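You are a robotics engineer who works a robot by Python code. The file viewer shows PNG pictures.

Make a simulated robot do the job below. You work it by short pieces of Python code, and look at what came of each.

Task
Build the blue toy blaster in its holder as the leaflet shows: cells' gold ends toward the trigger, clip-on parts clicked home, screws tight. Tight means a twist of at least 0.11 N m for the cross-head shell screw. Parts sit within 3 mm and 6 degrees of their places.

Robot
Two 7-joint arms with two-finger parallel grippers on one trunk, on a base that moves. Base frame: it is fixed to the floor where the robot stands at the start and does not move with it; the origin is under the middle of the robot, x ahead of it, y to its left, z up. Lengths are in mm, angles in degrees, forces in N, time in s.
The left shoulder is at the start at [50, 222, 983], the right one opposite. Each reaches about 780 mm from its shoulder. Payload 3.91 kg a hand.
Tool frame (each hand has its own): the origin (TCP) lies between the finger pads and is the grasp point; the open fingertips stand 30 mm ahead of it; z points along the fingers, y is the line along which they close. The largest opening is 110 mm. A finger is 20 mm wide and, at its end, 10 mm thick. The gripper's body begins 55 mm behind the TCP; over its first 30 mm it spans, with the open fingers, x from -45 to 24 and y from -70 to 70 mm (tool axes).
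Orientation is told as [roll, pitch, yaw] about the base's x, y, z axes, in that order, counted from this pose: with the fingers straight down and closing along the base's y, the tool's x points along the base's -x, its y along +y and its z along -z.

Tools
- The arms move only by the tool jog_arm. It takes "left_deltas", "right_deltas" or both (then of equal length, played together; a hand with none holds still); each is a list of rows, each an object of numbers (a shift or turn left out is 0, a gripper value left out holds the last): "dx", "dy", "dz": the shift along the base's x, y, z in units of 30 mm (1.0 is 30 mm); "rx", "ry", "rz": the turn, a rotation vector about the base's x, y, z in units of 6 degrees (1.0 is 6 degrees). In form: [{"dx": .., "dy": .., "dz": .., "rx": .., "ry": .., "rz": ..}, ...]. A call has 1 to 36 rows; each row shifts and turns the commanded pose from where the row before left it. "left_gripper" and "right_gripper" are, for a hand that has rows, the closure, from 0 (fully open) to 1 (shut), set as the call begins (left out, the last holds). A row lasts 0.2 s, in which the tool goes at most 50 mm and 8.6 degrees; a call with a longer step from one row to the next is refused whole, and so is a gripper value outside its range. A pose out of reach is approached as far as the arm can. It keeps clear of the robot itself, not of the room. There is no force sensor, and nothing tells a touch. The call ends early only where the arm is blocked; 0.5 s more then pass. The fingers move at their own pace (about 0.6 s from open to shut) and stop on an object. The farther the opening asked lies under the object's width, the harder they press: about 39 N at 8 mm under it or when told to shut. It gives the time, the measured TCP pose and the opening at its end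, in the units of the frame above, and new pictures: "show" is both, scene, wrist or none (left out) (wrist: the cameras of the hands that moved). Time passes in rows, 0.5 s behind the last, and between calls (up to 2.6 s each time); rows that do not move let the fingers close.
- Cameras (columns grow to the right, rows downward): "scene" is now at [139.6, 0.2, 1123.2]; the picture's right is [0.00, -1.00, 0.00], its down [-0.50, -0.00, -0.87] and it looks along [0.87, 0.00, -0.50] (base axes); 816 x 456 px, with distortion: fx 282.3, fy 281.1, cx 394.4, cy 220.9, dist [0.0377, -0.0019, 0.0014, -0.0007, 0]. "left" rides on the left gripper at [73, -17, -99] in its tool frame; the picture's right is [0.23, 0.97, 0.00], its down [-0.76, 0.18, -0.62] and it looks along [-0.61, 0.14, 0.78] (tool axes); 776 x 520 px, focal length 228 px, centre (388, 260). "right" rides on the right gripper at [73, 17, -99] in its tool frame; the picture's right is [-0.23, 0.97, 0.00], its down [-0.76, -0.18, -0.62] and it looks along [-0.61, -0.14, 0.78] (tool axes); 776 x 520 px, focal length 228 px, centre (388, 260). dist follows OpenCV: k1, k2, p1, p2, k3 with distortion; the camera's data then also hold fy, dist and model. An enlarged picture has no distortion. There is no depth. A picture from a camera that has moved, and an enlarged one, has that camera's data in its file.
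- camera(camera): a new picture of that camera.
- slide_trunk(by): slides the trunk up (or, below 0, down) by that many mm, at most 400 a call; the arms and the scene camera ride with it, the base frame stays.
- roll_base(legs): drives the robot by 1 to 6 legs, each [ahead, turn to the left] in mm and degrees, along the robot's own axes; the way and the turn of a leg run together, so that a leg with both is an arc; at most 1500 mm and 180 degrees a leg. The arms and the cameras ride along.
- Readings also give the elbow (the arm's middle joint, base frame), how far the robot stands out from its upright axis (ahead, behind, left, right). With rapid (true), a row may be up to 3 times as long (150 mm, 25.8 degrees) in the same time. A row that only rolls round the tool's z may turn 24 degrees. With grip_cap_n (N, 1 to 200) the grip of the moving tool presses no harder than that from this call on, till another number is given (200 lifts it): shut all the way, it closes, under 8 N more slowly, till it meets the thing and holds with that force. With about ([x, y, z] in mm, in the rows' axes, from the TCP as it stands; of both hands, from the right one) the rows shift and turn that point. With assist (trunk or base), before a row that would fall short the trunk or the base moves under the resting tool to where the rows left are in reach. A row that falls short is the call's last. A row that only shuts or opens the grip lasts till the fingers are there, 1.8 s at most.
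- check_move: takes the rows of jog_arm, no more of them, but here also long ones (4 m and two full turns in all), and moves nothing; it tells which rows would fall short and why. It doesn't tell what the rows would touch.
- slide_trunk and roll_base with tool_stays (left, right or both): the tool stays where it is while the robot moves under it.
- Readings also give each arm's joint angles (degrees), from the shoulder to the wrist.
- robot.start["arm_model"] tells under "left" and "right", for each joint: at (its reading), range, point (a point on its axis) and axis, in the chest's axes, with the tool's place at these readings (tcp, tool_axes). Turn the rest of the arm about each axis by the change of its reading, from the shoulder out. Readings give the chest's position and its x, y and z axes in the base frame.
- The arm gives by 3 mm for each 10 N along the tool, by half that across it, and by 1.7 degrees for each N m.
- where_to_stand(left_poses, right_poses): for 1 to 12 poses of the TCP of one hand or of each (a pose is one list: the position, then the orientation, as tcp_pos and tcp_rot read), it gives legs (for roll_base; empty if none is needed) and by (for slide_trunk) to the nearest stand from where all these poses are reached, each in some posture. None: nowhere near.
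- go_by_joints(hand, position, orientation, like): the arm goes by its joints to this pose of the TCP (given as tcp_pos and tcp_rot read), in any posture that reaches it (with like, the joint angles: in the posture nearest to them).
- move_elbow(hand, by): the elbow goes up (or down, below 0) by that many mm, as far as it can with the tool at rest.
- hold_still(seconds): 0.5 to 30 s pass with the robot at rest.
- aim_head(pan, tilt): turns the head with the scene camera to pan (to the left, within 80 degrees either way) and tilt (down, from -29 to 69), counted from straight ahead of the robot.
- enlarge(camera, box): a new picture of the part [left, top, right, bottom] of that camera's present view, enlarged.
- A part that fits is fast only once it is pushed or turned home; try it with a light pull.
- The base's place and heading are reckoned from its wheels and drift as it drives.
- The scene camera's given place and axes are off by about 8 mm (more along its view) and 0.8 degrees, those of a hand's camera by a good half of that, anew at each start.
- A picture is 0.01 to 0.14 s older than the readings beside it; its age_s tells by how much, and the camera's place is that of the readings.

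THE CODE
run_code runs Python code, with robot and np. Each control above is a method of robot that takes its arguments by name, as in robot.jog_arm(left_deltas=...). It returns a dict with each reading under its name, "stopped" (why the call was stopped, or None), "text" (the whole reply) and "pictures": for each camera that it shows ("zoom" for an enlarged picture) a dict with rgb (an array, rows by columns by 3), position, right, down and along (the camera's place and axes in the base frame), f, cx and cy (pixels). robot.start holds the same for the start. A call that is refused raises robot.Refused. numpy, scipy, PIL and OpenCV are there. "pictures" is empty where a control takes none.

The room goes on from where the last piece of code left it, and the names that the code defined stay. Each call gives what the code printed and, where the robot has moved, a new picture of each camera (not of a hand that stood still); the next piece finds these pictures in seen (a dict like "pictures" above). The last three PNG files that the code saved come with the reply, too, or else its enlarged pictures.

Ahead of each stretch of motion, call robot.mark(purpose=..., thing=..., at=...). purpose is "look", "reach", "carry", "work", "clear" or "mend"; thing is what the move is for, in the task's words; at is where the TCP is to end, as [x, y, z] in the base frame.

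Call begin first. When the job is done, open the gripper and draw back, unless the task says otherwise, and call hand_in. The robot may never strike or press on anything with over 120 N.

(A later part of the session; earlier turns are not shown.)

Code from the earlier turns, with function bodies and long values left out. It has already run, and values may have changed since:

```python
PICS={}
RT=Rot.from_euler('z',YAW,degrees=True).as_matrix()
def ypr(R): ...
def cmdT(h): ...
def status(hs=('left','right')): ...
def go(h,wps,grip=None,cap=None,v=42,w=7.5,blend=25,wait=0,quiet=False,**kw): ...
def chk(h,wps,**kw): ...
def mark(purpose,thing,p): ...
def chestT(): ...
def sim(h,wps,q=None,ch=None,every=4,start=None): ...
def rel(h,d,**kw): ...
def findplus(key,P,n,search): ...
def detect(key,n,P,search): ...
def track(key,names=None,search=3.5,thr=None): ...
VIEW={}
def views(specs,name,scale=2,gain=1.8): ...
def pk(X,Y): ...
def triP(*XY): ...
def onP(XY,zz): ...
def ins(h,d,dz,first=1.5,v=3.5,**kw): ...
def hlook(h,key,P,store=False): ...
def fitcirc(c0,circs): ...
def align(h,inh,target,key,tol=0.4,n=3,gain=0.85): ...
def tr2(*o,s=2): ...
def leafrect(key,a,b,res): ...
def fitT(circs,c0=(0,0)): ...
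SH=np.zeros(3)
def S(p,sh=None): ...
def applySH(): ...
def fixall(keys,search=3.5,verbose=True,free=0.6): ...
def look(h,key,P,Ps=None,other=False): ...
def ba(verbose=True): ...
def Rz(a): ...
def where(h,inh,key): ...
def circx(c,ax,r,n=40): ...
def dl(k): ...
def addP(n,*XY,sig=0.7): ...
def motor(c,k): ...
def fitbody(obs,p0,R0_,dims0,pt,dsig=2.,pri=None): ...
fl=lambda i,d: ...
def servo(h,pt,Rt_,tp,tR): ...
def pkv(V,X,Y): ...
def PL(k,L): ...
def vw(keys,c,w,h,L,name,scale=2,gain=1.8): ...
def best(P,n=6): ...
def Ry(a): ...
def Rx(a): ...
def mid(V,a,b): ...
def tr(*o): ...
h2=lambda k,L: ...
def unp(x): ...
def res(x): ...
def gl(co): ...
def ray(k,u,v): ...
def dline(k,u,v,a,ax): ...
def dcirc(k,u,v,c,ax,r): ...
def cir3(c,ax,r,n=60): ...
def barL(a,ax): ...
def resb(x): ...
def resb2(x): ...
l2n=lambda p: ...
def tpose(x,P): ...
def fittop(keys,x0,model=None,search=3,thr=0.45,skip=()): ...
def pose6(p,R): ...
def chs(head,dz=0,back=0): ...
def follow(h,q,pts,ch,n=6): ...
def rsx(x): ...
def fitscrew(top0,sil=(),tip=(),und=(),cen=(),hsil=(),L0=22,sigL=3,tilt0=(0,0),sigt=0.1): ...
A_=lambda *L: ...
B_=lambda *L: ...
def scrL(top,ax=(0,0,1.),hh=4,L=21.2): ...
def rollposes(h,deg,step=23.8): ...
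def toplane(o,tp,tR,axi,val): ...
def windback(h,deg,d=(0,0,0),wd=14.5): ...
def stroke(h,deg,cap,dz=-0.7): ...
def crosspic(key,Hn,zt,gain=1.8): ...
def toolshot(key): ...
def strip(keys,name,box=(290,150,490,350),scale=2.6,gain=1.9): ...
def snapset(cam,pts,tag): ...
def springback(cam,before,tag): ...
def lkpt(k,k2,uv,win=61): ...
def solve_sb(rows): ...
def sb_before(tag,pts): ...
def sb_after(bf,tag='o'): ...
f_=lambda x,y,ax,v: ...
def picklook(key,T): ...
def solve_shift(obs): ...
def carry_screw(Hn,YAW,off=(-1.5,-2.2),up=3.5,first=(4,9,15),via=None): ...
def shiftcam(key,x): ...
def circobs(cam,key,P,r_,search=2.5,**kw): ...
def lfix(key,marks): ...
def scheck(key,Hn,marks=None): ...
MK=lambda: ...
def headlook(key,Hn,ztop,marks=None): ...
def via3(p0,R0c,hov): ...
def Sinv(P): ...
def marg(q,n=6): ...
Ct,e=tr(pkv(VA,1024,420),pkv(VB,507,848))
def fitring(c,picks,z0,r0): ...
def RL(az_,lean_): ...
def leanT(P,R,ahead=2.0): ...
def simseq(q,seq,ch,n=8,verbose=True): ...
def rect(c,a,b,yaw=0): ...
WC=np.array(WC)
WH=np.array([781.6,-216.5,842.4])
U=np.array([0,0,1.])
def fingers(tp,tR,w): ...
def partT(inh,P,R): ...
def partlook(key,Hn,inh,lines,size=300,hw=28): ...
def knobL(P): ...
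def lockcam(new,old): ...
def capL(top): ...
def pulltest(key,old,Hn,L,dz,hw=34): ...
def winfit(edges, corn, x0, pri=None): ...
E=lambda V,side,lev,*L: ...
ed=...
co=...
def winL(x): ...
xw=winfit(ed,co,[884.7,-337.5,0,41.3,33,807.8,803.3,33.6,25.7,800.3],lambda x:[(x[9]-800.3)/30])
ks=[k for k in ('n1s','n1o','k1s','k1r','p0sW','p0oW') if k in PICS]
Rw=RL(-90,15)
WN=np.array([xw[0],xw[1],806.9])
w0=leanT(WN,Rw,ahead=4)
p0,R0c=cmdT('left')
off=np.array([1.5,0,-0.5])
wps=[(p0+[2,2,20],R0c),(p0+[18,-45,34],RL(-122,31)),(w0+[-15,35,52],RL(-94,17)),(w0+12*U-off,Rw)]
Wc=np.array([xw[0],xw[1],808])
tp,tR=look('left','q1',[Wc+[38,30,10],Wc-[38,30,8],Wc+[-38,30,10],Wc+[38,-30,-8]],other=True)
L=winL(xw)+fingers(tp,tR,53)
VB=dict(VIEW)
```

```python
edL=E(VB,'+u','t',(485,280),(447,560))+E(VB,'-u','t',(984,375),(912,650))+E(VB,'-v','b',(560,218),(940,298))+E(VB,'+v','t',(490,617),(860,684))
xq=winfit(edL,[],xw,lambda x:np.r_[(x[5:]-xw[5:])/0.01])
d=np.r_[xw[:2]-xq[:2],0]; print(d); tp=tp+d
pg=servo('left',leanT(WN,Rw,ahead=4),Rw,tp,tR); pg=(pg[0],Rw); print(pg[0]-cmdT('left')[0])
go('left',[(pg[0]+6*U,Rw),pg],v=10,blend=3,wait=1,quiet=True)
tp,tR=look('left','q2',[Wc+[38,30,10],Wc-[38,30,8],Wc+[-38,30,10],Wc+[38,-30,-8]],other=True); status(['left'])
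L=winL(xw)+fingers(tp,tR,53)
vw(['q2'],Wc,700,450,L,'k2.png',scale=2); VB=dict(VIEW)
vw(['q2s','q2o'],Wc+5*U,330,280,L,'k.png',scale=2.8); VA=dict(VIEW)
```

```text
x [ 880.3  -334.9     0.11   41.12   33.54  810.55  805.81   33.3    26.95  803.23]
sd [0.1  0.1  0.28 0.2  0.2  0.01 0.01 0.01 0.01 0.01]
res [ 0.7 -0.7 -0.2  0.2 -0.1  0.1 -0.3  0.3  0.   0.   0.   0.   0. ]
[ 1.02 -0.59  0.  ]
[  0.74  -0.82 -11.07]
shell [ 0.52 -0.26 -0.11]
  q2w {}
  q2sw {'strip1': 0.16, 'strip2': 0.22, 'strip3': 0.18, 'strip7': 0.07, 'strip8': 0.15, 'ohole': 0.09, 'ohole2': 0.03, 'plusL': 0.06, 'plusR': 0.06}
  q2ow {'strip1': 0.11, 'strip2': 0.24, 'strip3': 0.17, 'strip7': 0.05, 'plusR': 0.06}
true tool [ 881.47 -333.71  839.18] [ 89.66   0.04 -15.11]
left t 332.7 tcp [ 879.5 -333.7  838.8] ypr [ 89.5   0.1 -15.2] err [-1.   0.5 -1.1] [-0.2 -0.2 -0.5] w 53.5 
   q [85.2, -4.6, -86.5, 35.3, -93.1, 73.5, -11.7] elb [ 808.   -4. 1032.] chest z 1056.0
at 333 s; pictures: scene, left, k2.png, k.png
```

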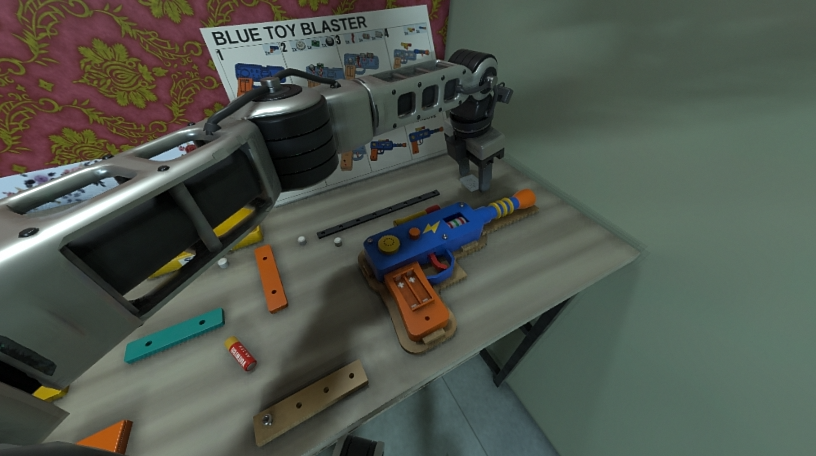

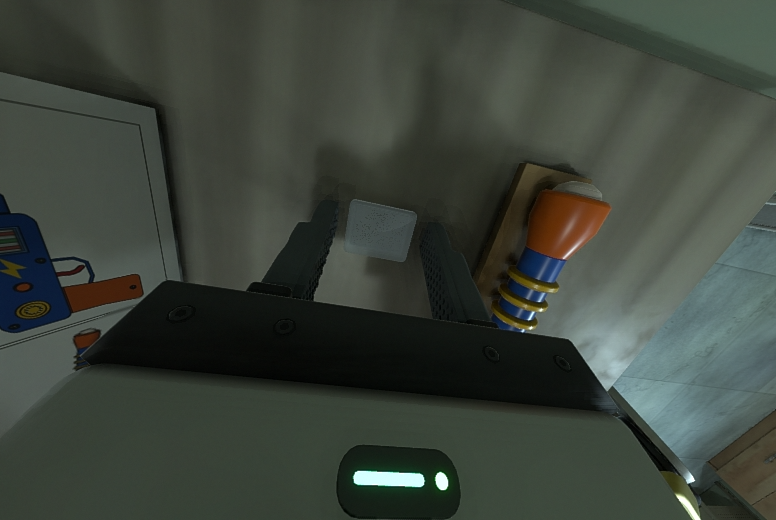

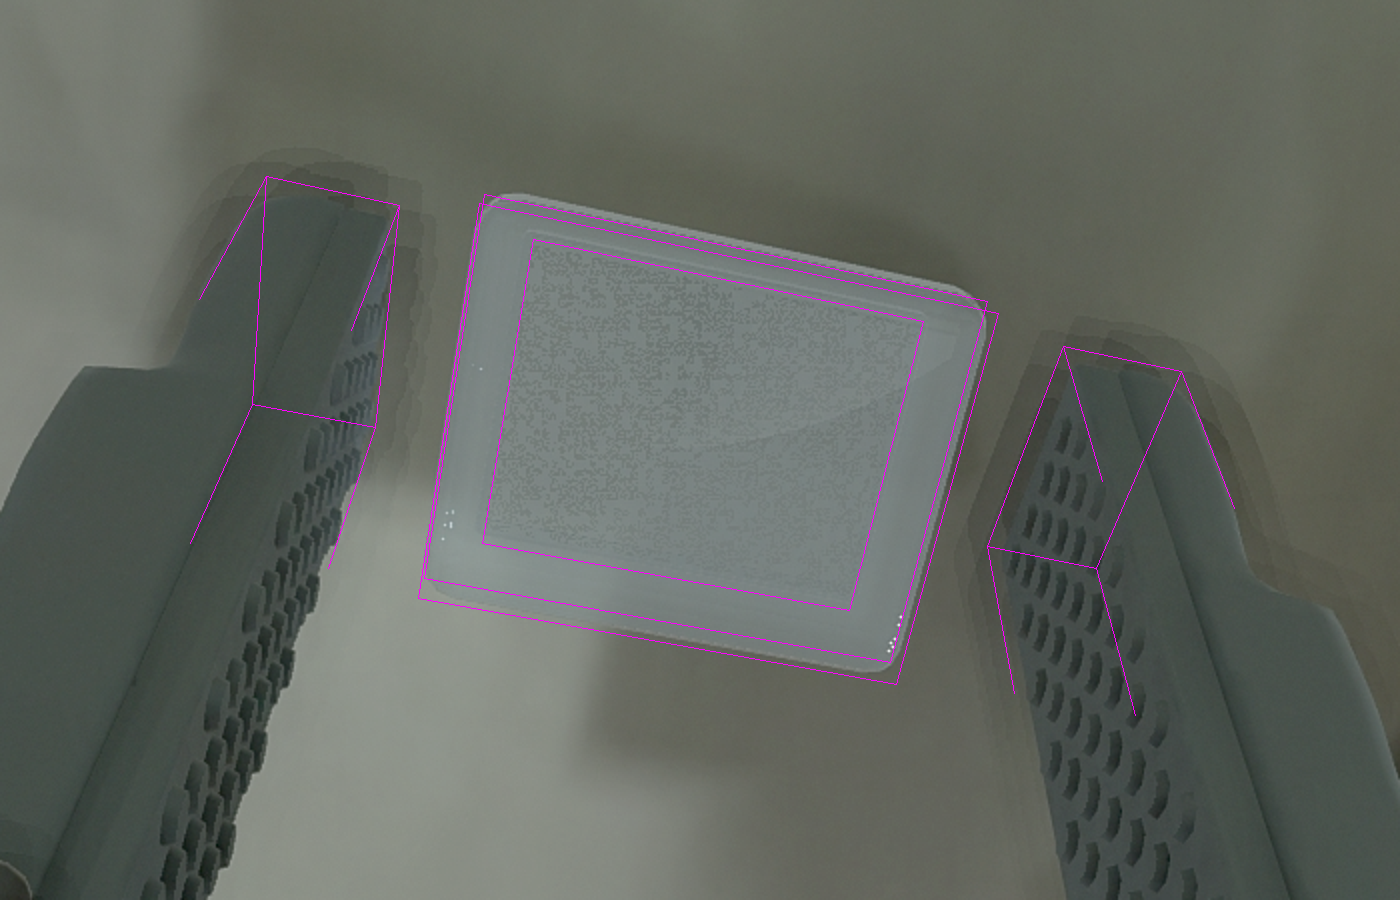

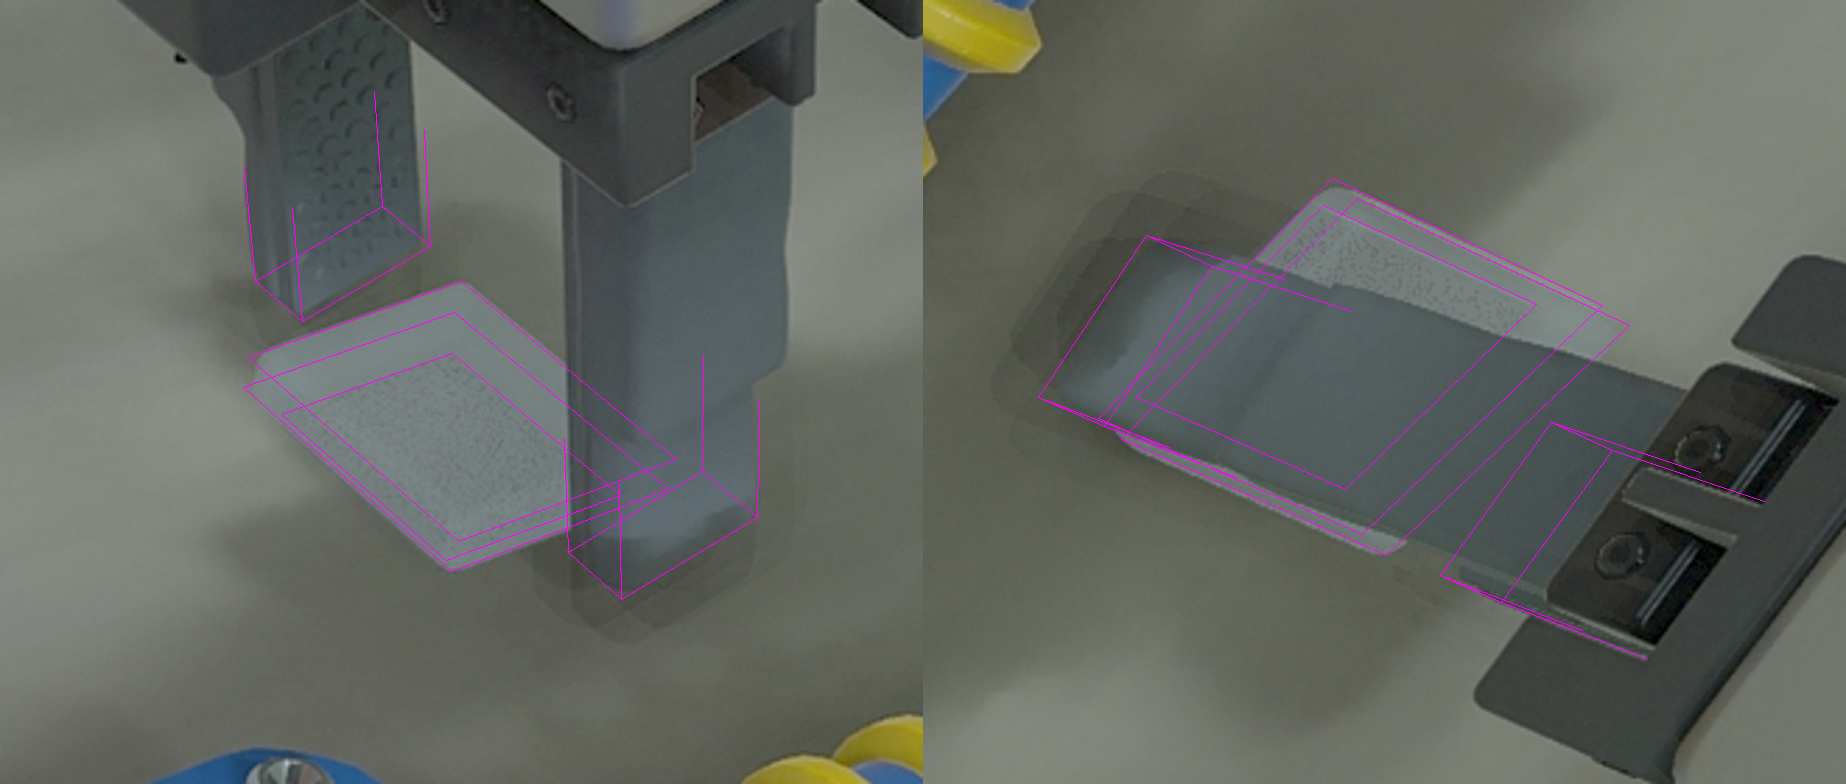

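```python
p0,R0c=cmdT('left')
go('left',[(p0+[0,0,-0.8],R0c)],grip=0,cap=35,wait=4)
tp,tR=look('left','q3',[Wc+[38,30,10],Wc-[38,30,8],Wc+[-38,30,10],Wc+[38,-30,-8]],other=True)
L=winL(xw)+fingers(tp,tR,41.2)
vw(['q3'],Wc,700,450,L,'k2.png',scale=2); VB=dict(VIEW)
vw(['q3s','q3o'],Wc+5*U,330,280,L,'k.png',scale=2.8); VA=dict(VIEW)
```

```text
left t 334.0 tcp [ 881.1 -332.8  837. ] ypr [ 89.9   0.2 -15. ] err [ 0.5  1.4 -2.1] [-0.  -0.2 -0.1] w 40.9 
   q [85.1, -4.5, -86.6, 35.5, -93.2, 73.3, -11.3] elb [ 808.   -4. 1032.] chest z 1056.0
shell [ 0.5  -0.32 -0.14]
  q3w {}
  q3sw {'strip1': 0.02, 'strip2': 0.11, 'strip3': 0.16, 'strip7': 0.02, 'strip8': 0.05, 'ohole': 0.11, 'ohole2': 0.09, 'plusL': 0.07, 'plusR': 0.05}
  q3ow {'strip1': 0.1, 'strip2': 0.19, 'strip3': 0.1, 'strip7': 0.05, 'plusR': 0.04}
true tool [ 881.21 -333.22  838.72] [ 89.95   0.18 -15.16]
at 334 s; pictures: scene, left, k2.png, k.png
```

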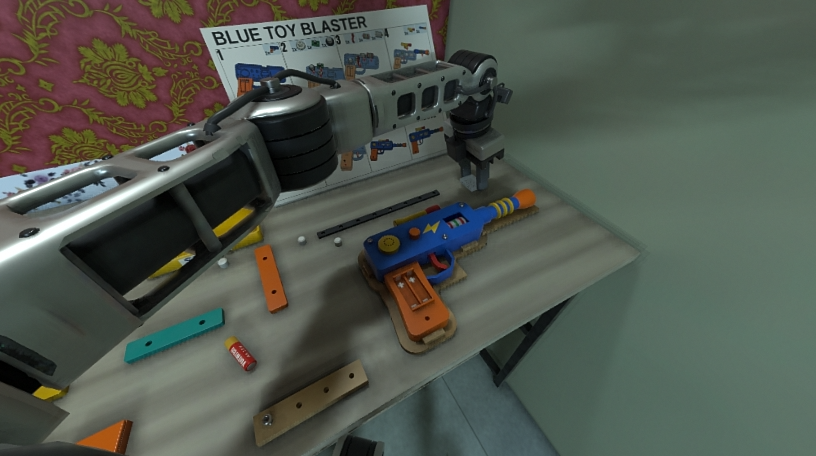

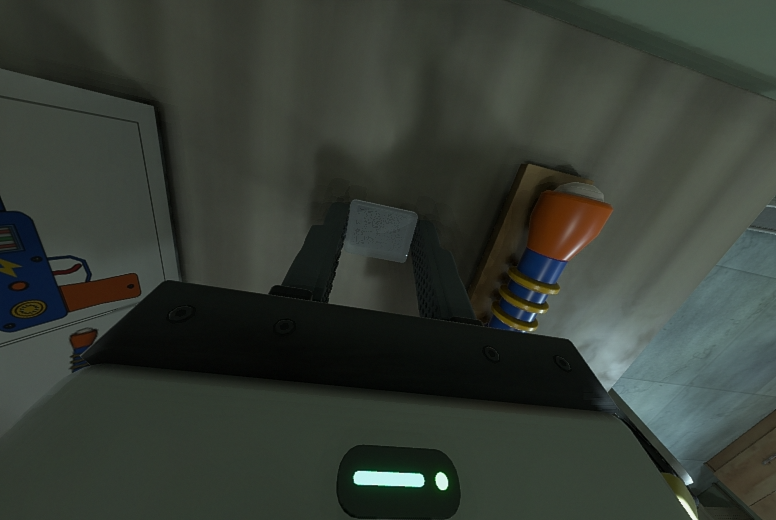

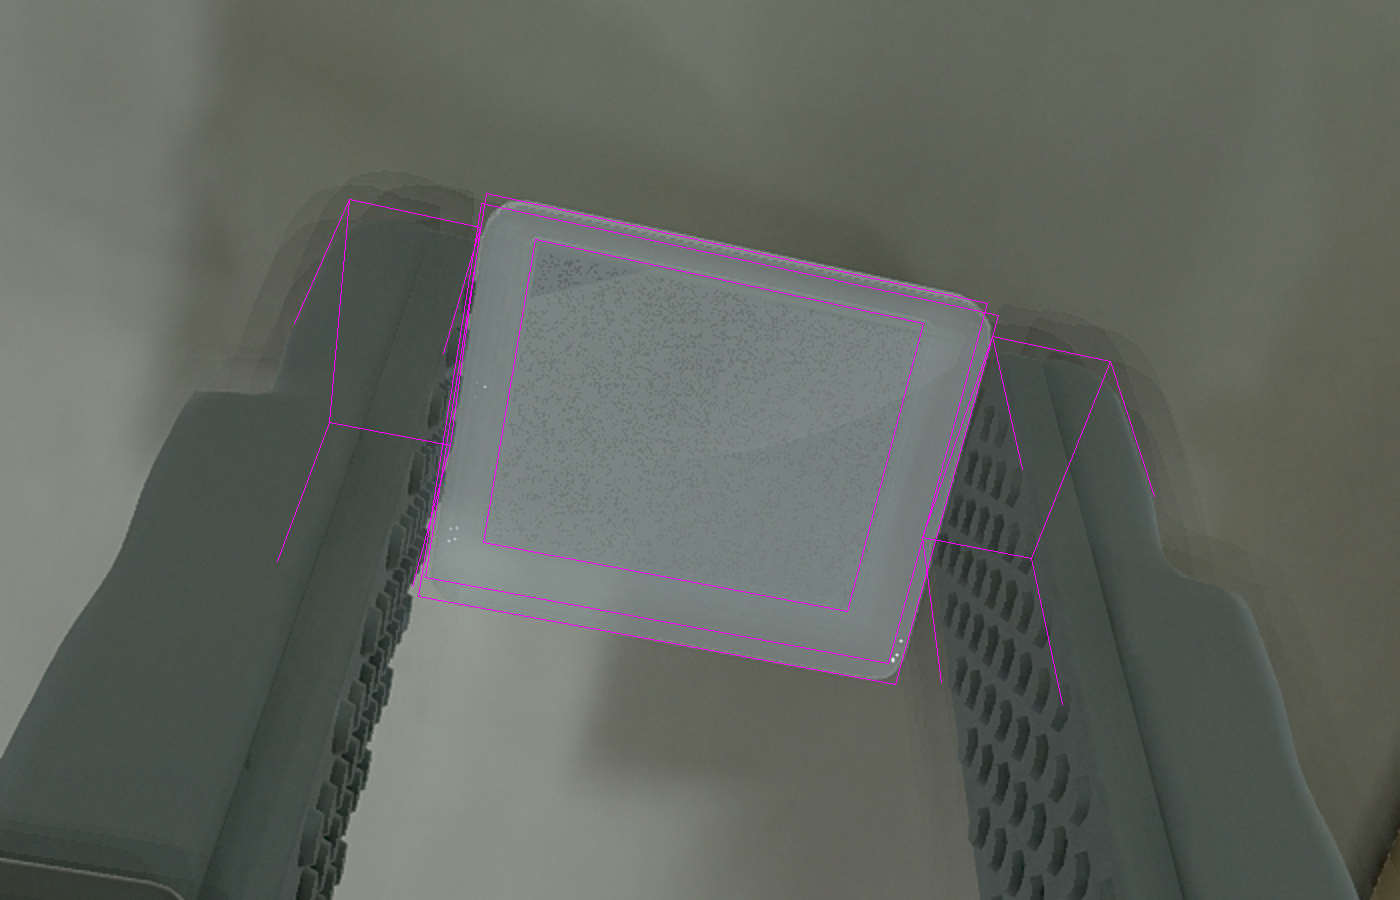

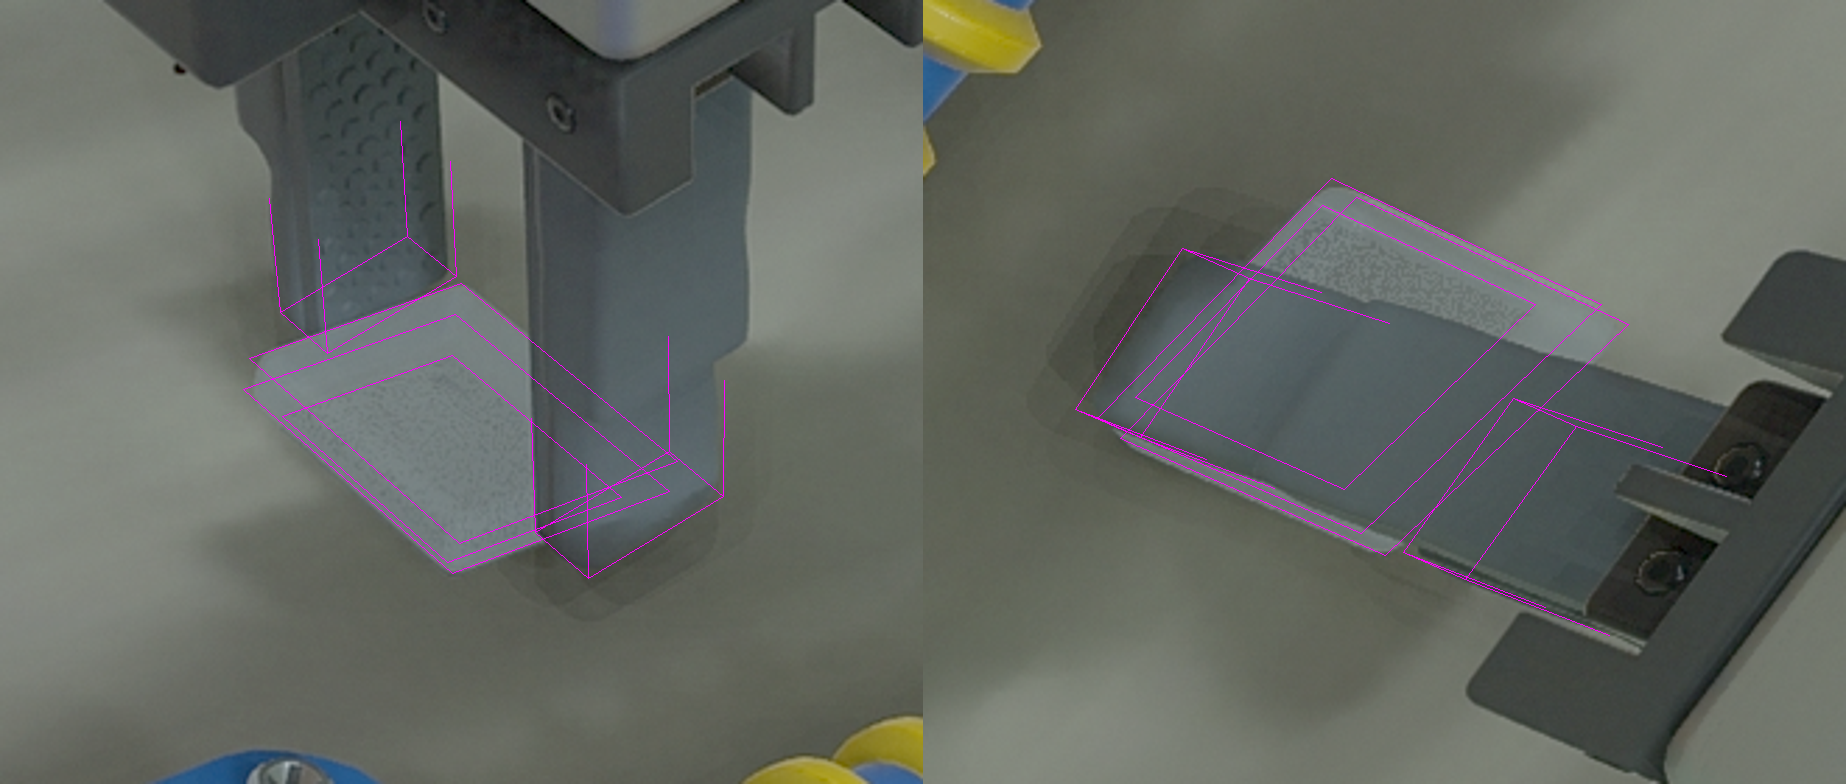

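```python
status(['left'])
edL=E(VB,'+u','t',(476,265),(436,540))+E(VB,'-u','t',(985,360),(905,650))+E(VB,'-v','b',(560,206),(940,287))+E(VB,'+v','t',(490,611),(850,677))
xq=winfit(edL,[],xw,lambda x:np.r_[(x[5:]-xw[5:])/0.01])
win_p=tR.T@(np.r_[xq[:2],xw[6]]-tp); win_R=tR.T@Rz(xq[2]); print('underside centre in hand',win_p.round(2))
Rw2=Rz(-90+SH[2]-xq[2])@tR; print(ypr(Rw2),Rw2[:,2])
Rw2=RL(-180+SH[2]-xq[2],15)
hov=partT(win_p,S(WH)+[0,0,5.5+4],Rw2)-[1.0,0.8,-0.5]
p0,R0c=cmdT('left')
wps=[(p0+[0,0,22],R0c),(p0+[-10,15,58],RL(-102,15)),(hov+[12,-14,16],RL(-170,15)),(hov,Rw2)]
print(hov); sim('left',wps,every=2); chk('left',wps)
```

```text
left t 334.0 tcp [ 881.1 -332.8  837. ] ypr [ 89.9   0.2 -15. ] err [ 0.5  1.4 -2.1] [-0.  -0.2 -0.1] w 40.9 
   q [85.1, -4.5, -86.6, 35.5, -93.2, 73.3, -11.3] elb [ 808.   -4. 1032.] chest z 1056.0
x [ 881.14 -335.67    0.11   41.42   33.88  810.55  805.81   33.3    26.95  803.23]
sd [0.1  0.1  0.28 0.2  0.2  0.01 0.01 0.01 0.01 0.01]
res [ 0.5 -0.5 -0.2  0.2  0.  -0.  -0.3  0.3  0.   0.   0.   0.   0. ]
underside centre in hand [-6.24  0.18 32.4 ]
[ -0.35 -15.16  -0.11] [-0.26 -0.   -0.97]
[ 783.28 -217.84  885.31]
0 [ 879. -333.  860.] [ 87.  -4. -86.  37. -92.  76. -11.] e0.0 elb [ 810.   -3. 1043.]
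2 [ 867. -315.  897.] [ 90.   1. -83.  46. -89.  81. -21.] e0.0 elb [ 829.   15. 1058.]
4 [ 851. -297.  898.] [ 89.   5. -82.  53. -87.  83. -32.] e0.0 elb [ 842.   32. 1055.]
6 [ 835. -278.  899.] [ 89.   8. -82.  59. -85.  86. -43.] e0.0 elb [ 851.   44. 1052.]
8 [ 819. -260.  900.] [ 88.  10. -81.  65. -83.  88. -55.] e0.0 elb [ 857.   53. 1050.]
10 [ 803. -241.  901.] [ 88.  12. -81.  69. -82.  92. -65.] e0.0 elb [ 862.   60. 1048.]
12 [ 787. -222.  890.] [ 86.  13. -81.  74. -81.  93. -76.] e0.0 elb [ 865.   66. 1041.]
13 [ 783. -218.  885.] [ 86.  13. -81.  75. -81.  94. -78.] e0.0 elb [ 866.   67. 1038.]
every row is in reach
at 334 s; pictures: scene
```

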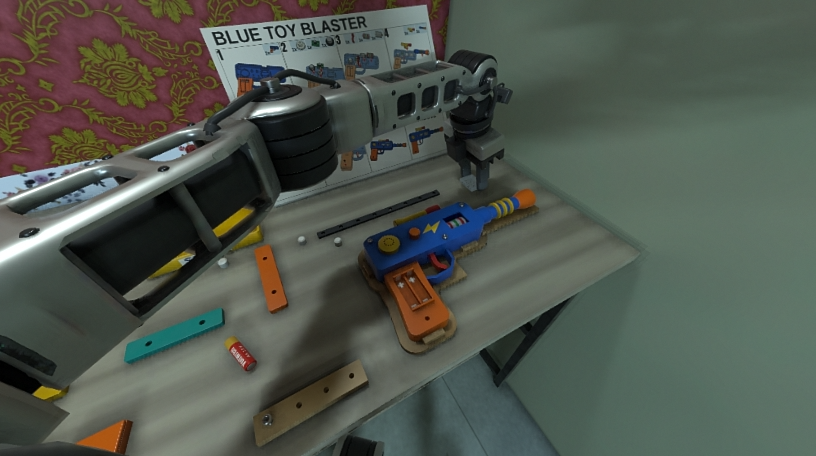

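```python
mark('carry','clear window',hov-9.5*U)
go('left',wps,wait=1,blend=15)
tp,tR,und=partlook('q4',WH,win_p,None,hw=36)
def winM(c,R):
    f_=lambda a,b,z:np.array([c+R@[i*a/2,j*b/2,z] for i,j in((1,1),(1,-1),(-1,-1),(-1,1),(1,1))])
    return [f_(41.4,33.6,4.7),f_(41.4,33.6,0),f_(33.3,26.95,-2.6)]
OPN=lambda:[np.array([S(w_) for w_ in list(WC)+[WC[0]]])]
vw(['q4'],S(WH)+5*U,700,450,winM(und,tR@win_R)+OPN(),'k2.png',scale=2); VB=dict(VIEW)
vw(['q4s','q4o'],S(WH)+8*U,380,340,winM(und,tR@win_R)+OPN(),'k.png',scale=2.5); VA=dict(VIEW)
print((tR@win_R).round(3))
```

```text
left t 337.5 tcp [ 783.1 -216.2  883.6] ypr [ -0.4 -15.1   0.1] err [-0.2  1.6 -1.7] [ 0.   0.1 -0.2] w 40.9 
   q [85.6, 13.5, -81.3, 75.3, -81.2, 93.4, -78.6] elb [ 866.   68. 1035.] chest z 1056.0
shell [ 0.5  -0.31 -0.17]
  q4w {'plusL': 0.02, 'plusR': 0.03}
  q4sw {'strip2': 0.11, 'strip3': 0.21, 'strip7': 0.08, 'strip8': 0.13, 'ohole': 0.15, 'ohole2': 0.08, 'plusL': 0.07, 'plusR': 0.06}
  q4ow {'strip2': 0.26, 'strip3': 0.05, 'strip7': 0.08, 'plusR': 0.11}
true tool [ 783.37 -217.22  884.65] [ -0.42 -15.08  -0.08]
part ref - hole [-0.93 -0.29  9.34] true-cmd [ 0.09  0.62 -0.67]
[[-0.  1. -0.]
 [-1. -0. -0.]
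 [-0.  0.  1.]]
at 337 s; pictures: scene, left, k2.png, k.png
```

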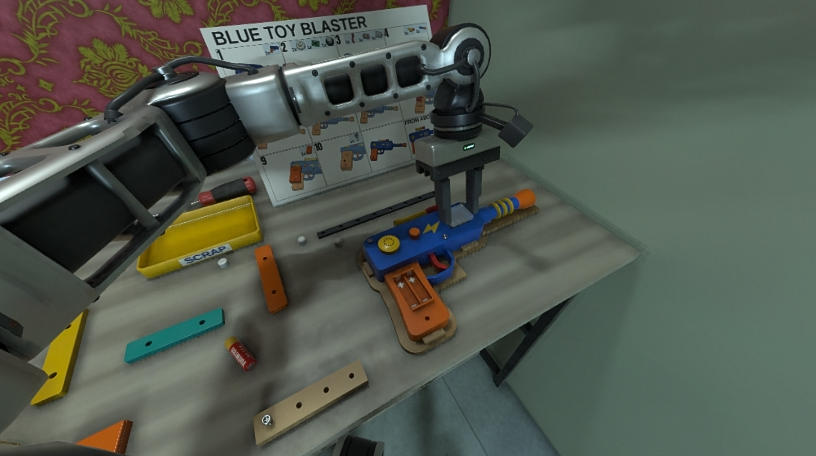

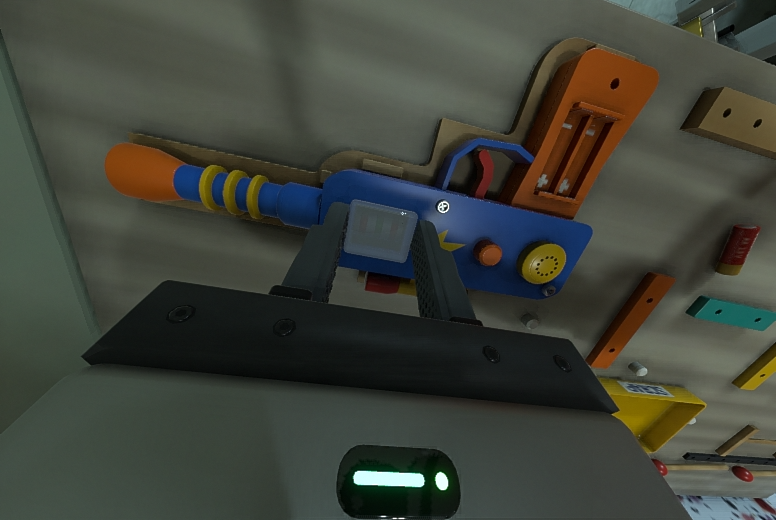

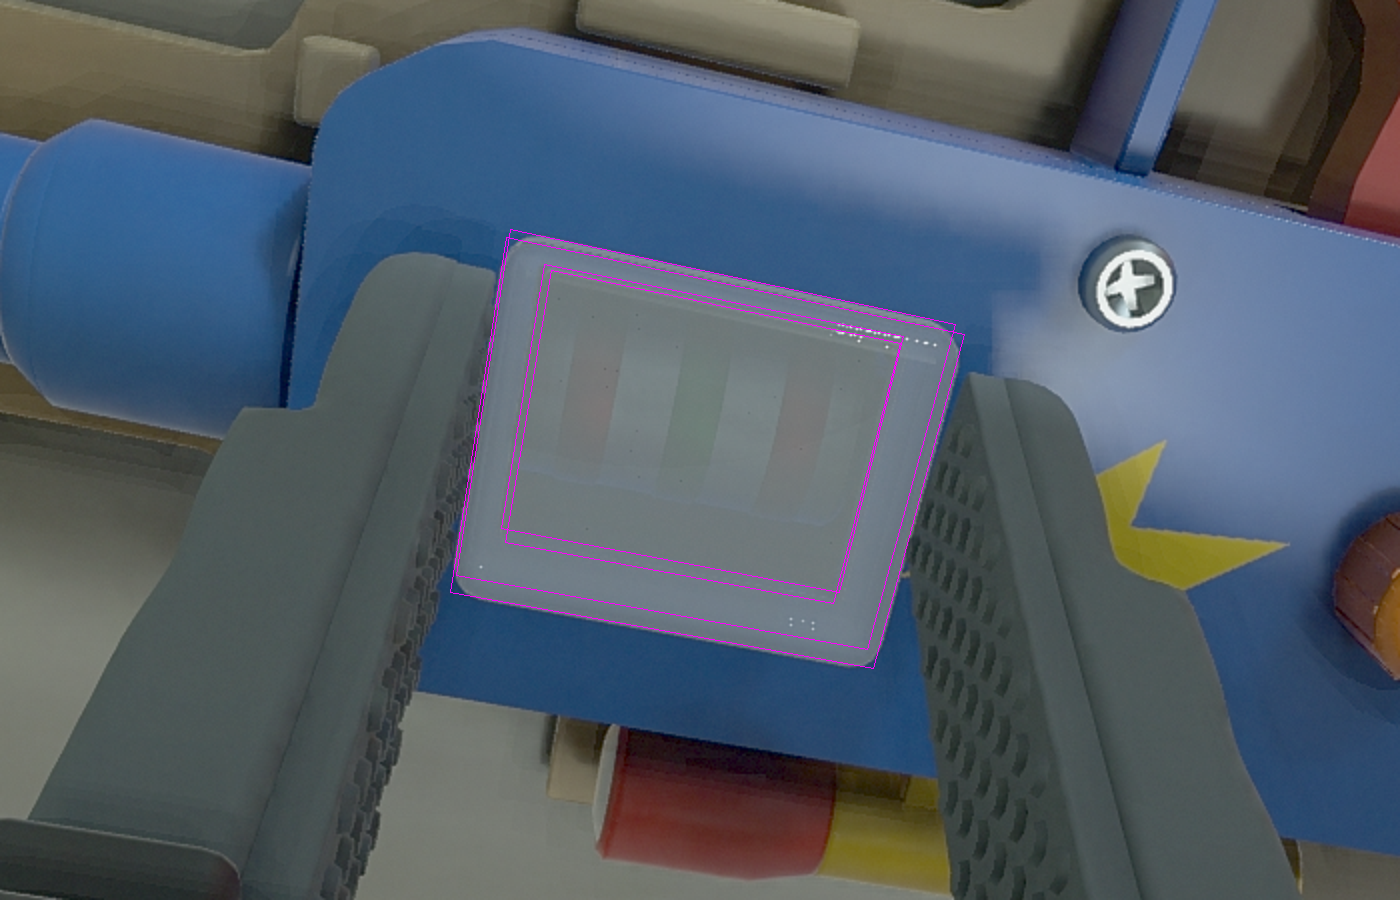

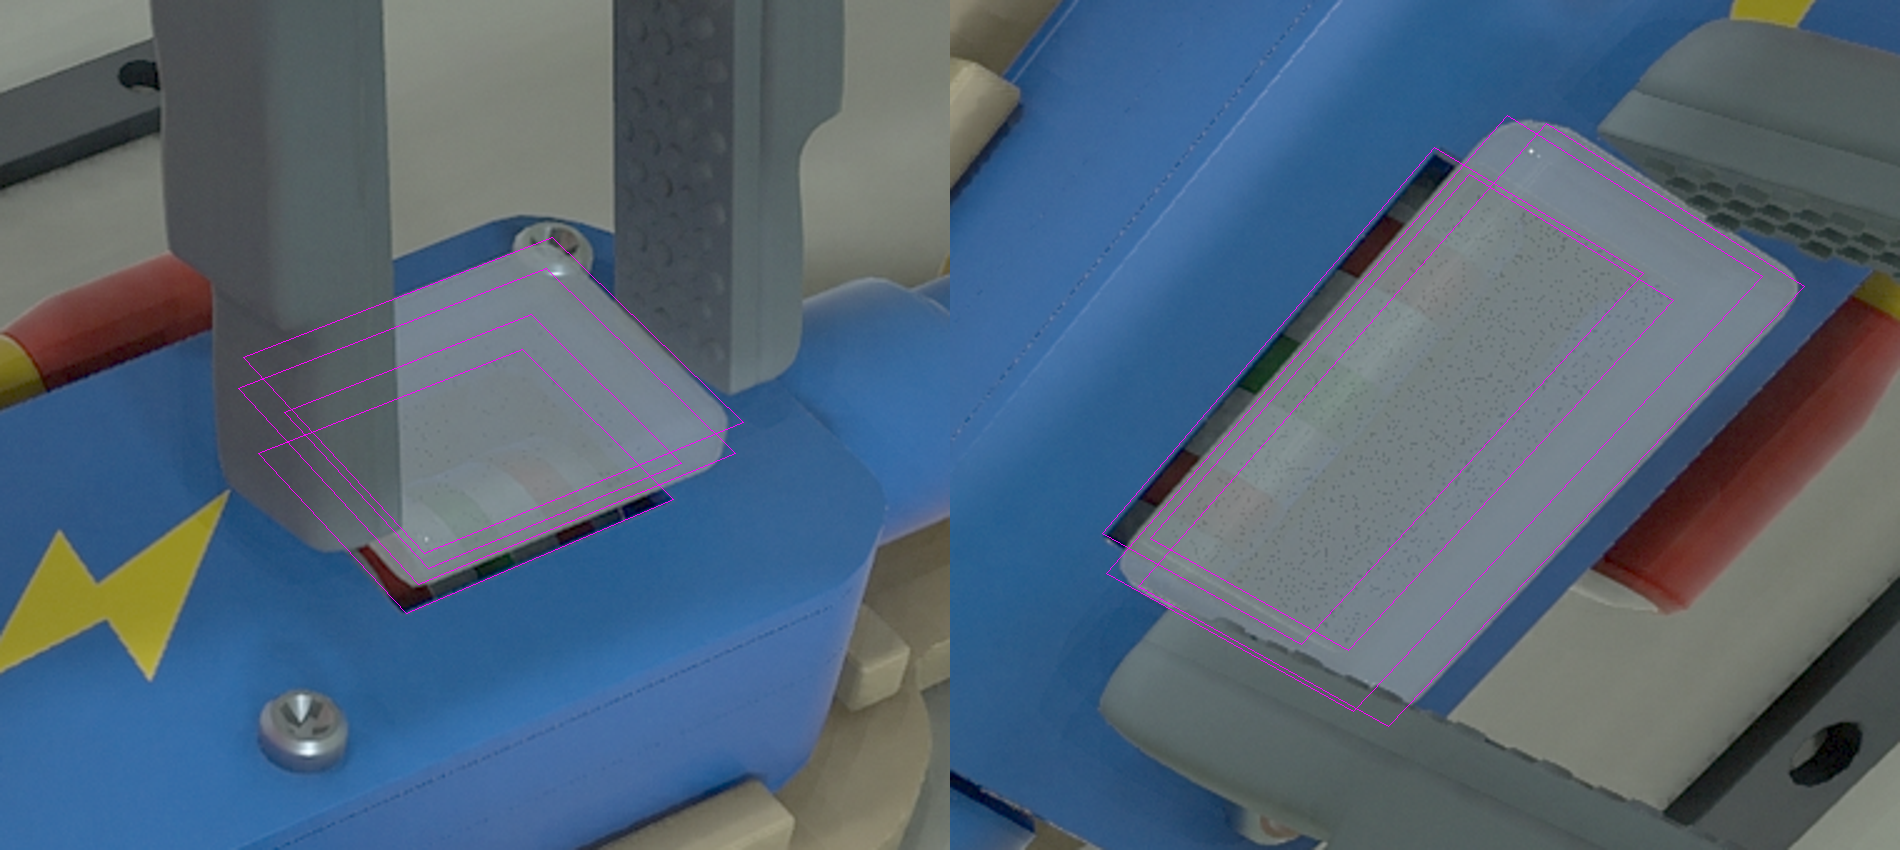

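```python
ins('left',(0.8,0.3),-9.0,first=1.5)
tp,tR,und=partlook('q5',WH,win_p,None,hw=36)
Lseat=lambda:winM(S(WH),Rz(-90+SH[2]))
vw(['q5','q5s','q5o'],S(WH)+2*U,420,380,Lseat(),'k.png',scale=1.55); VA=dict(VIEW)
```

```text
left t 338.5 tcp [ 784.8 -217.5  877.4] ypr [ -0.4 -15.2  -0.3] err [0.7 0.  1.1] [-0.4  0.2 -0.1] w 40.9 
   q [85.0, 13.6, -81.6, 75.2, -81.6, 92.7, -79.0] elb [ 868.   68. 1034.] chest z 1056.1
shell [ 0.43 -0.19 -0.2 ]
  q5w {'plusR': 0.02}
  q5sw {'strip2': 0.11, 'strip3': 0.12, 'strip7': 0.04, 'strip8': 0.17, 'ohole': 0.22, 'ohole2': 0.13, 'plusL': 0.06, 'plusR': 0.05}
  q5ow {'strip2': 0.14, 'strip3': 0.07, 'strip7': 0.05, 'plusR': 0.08}
true tool [ 784.6  -216.99  877.81] [ -0.41 -15.2   -0.16]
part ref - hole [ 0.34 -0.21  2.5 ] true-cmd [0.52 0.56 1.49]
at 339 s; pictures: scene, left, k.png
```

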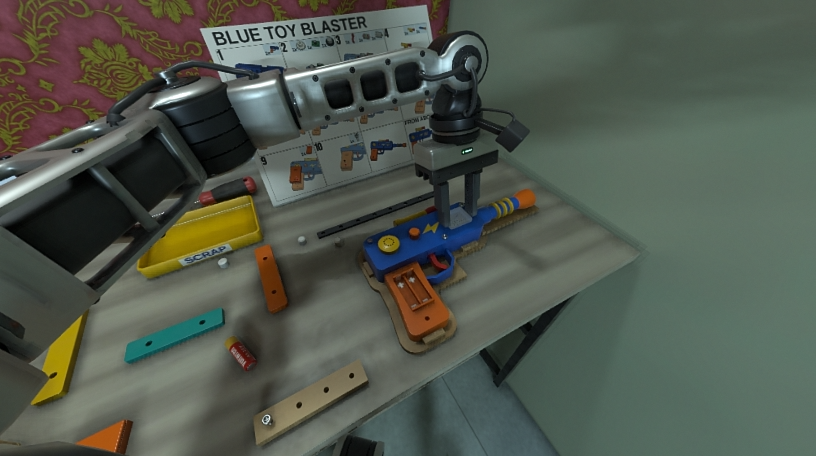

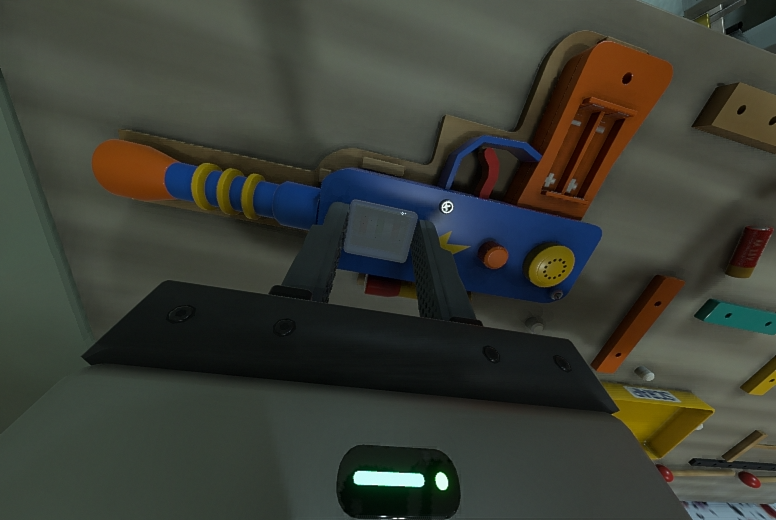

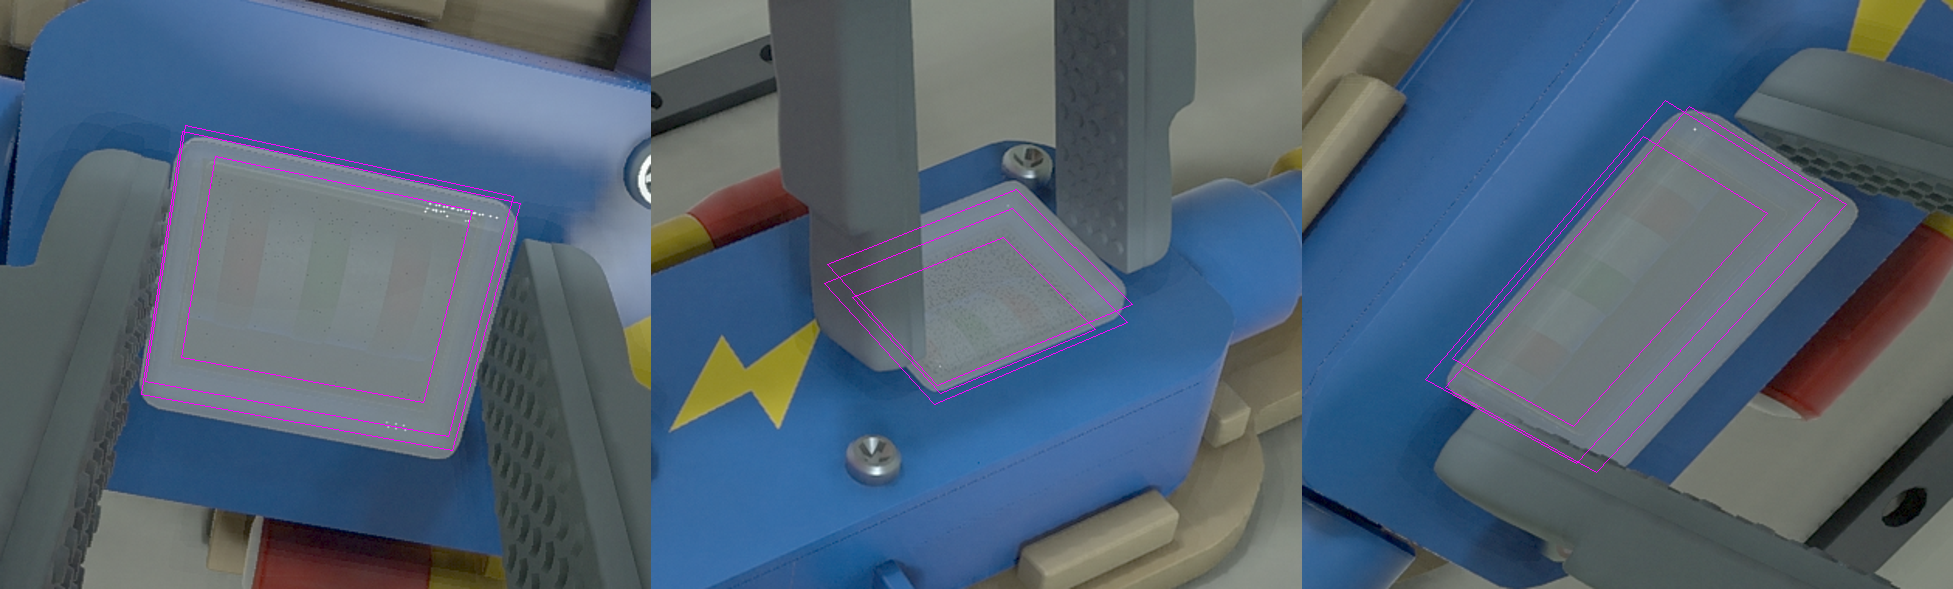

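```python
mark('work','clear window',cmdT('left')[0]+[0,0,-3.8])
rel('left',[0,0,-3.8],v=2,wait=1)
tp,tR,und=partlook('q6',WH,win_p,None,hw=36)
Lseat=lambda:winM(S(WH)+2.5*U,Rz(-90+SH[2]))
vw(['q6','q6s','q6o'],S(WH)+2*U,420,380,Lseat(),'k.png',scale=1.55); VA=dict(VIEW)
```

```text
left t 339.4 tcp [ 784.8 -217.5  877.4] ypr [ -0.4 -15.2  -0.3] err [0.7 0.  4.9] [-0.4  0.2 -0.1] w 40.9 
   q [84.9, 13.6, -81.5, 75.1, -81.7, 92.7, -79.1] elb [ 868.   68. 1034.] chest z 1056.4
shell [ 0.41 -0.19 -0.21]
  q6w {'plusR': 0.02}
  q6sw {'strip2': 0.09, 'strip3': 0.14, 'strip7': 0.08, 'strip8': 0.18, 'ohole': 0.24, 'ohole2': 0.1, 'plusL': 0.05, 'plusR': 0.04}
  q6ow {'strip2': 0.21, 'strip3': 0.09, 'strip7': 0.04, 'plusR': 0.06}
true tool [ 784.56 -216.94  877.8 ] [ -0.43 -15.22  -0.2 ]
part ref - hole [ 0.31 -0.18  2.49] true-cmd [0.48 0.61 5.28]
at 339 s; pictures: scene, k.png
```

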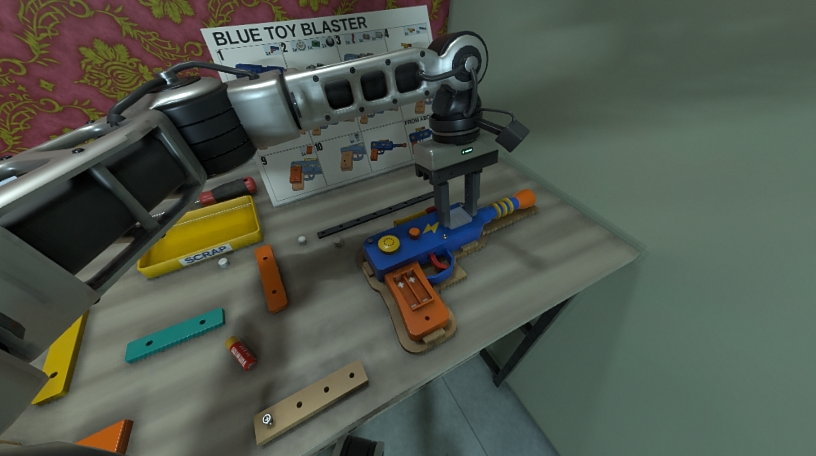

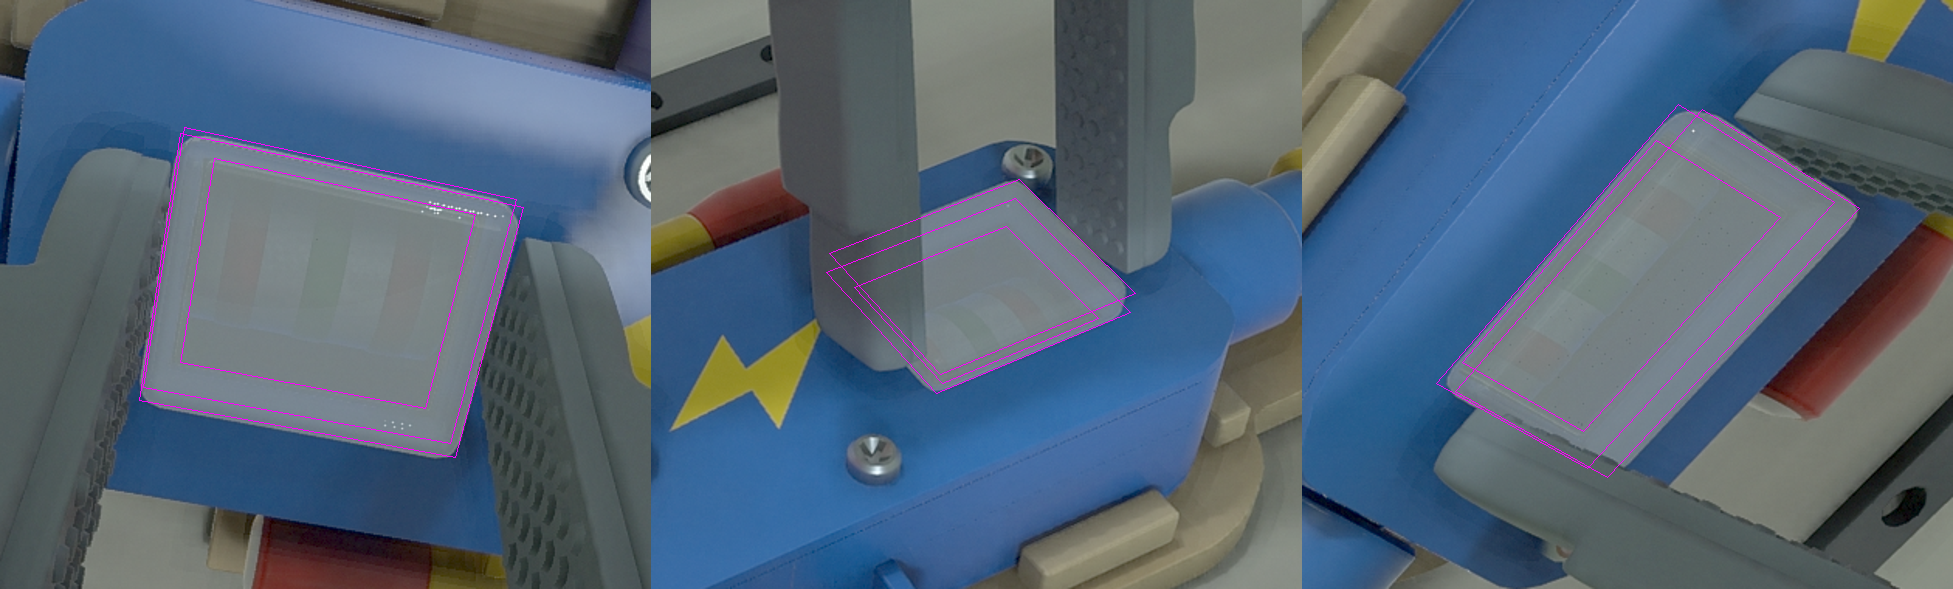

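```python
pulltest('q7','q6',WH,Lseat()+[cir3(S([757.9,-178.45,846.4]),U,3.6)],8.6,hw=36)
```

```text
left t 340.5 tcp [ 786.8 -215.9  879.6] ypr [ -0.4 -15.1  -0.3] err [ 2.7  1.7 -1.5] [-0.4  0.1 -0.1] w 40.9 
   q [85.2, 13.7, -81.4, 75.6, -81.7, 92.8, -78.7] elb [ 865.   70. 1035.] chest z 1056.3
at 341 s; pictures: scene, k.png, k2.png
```

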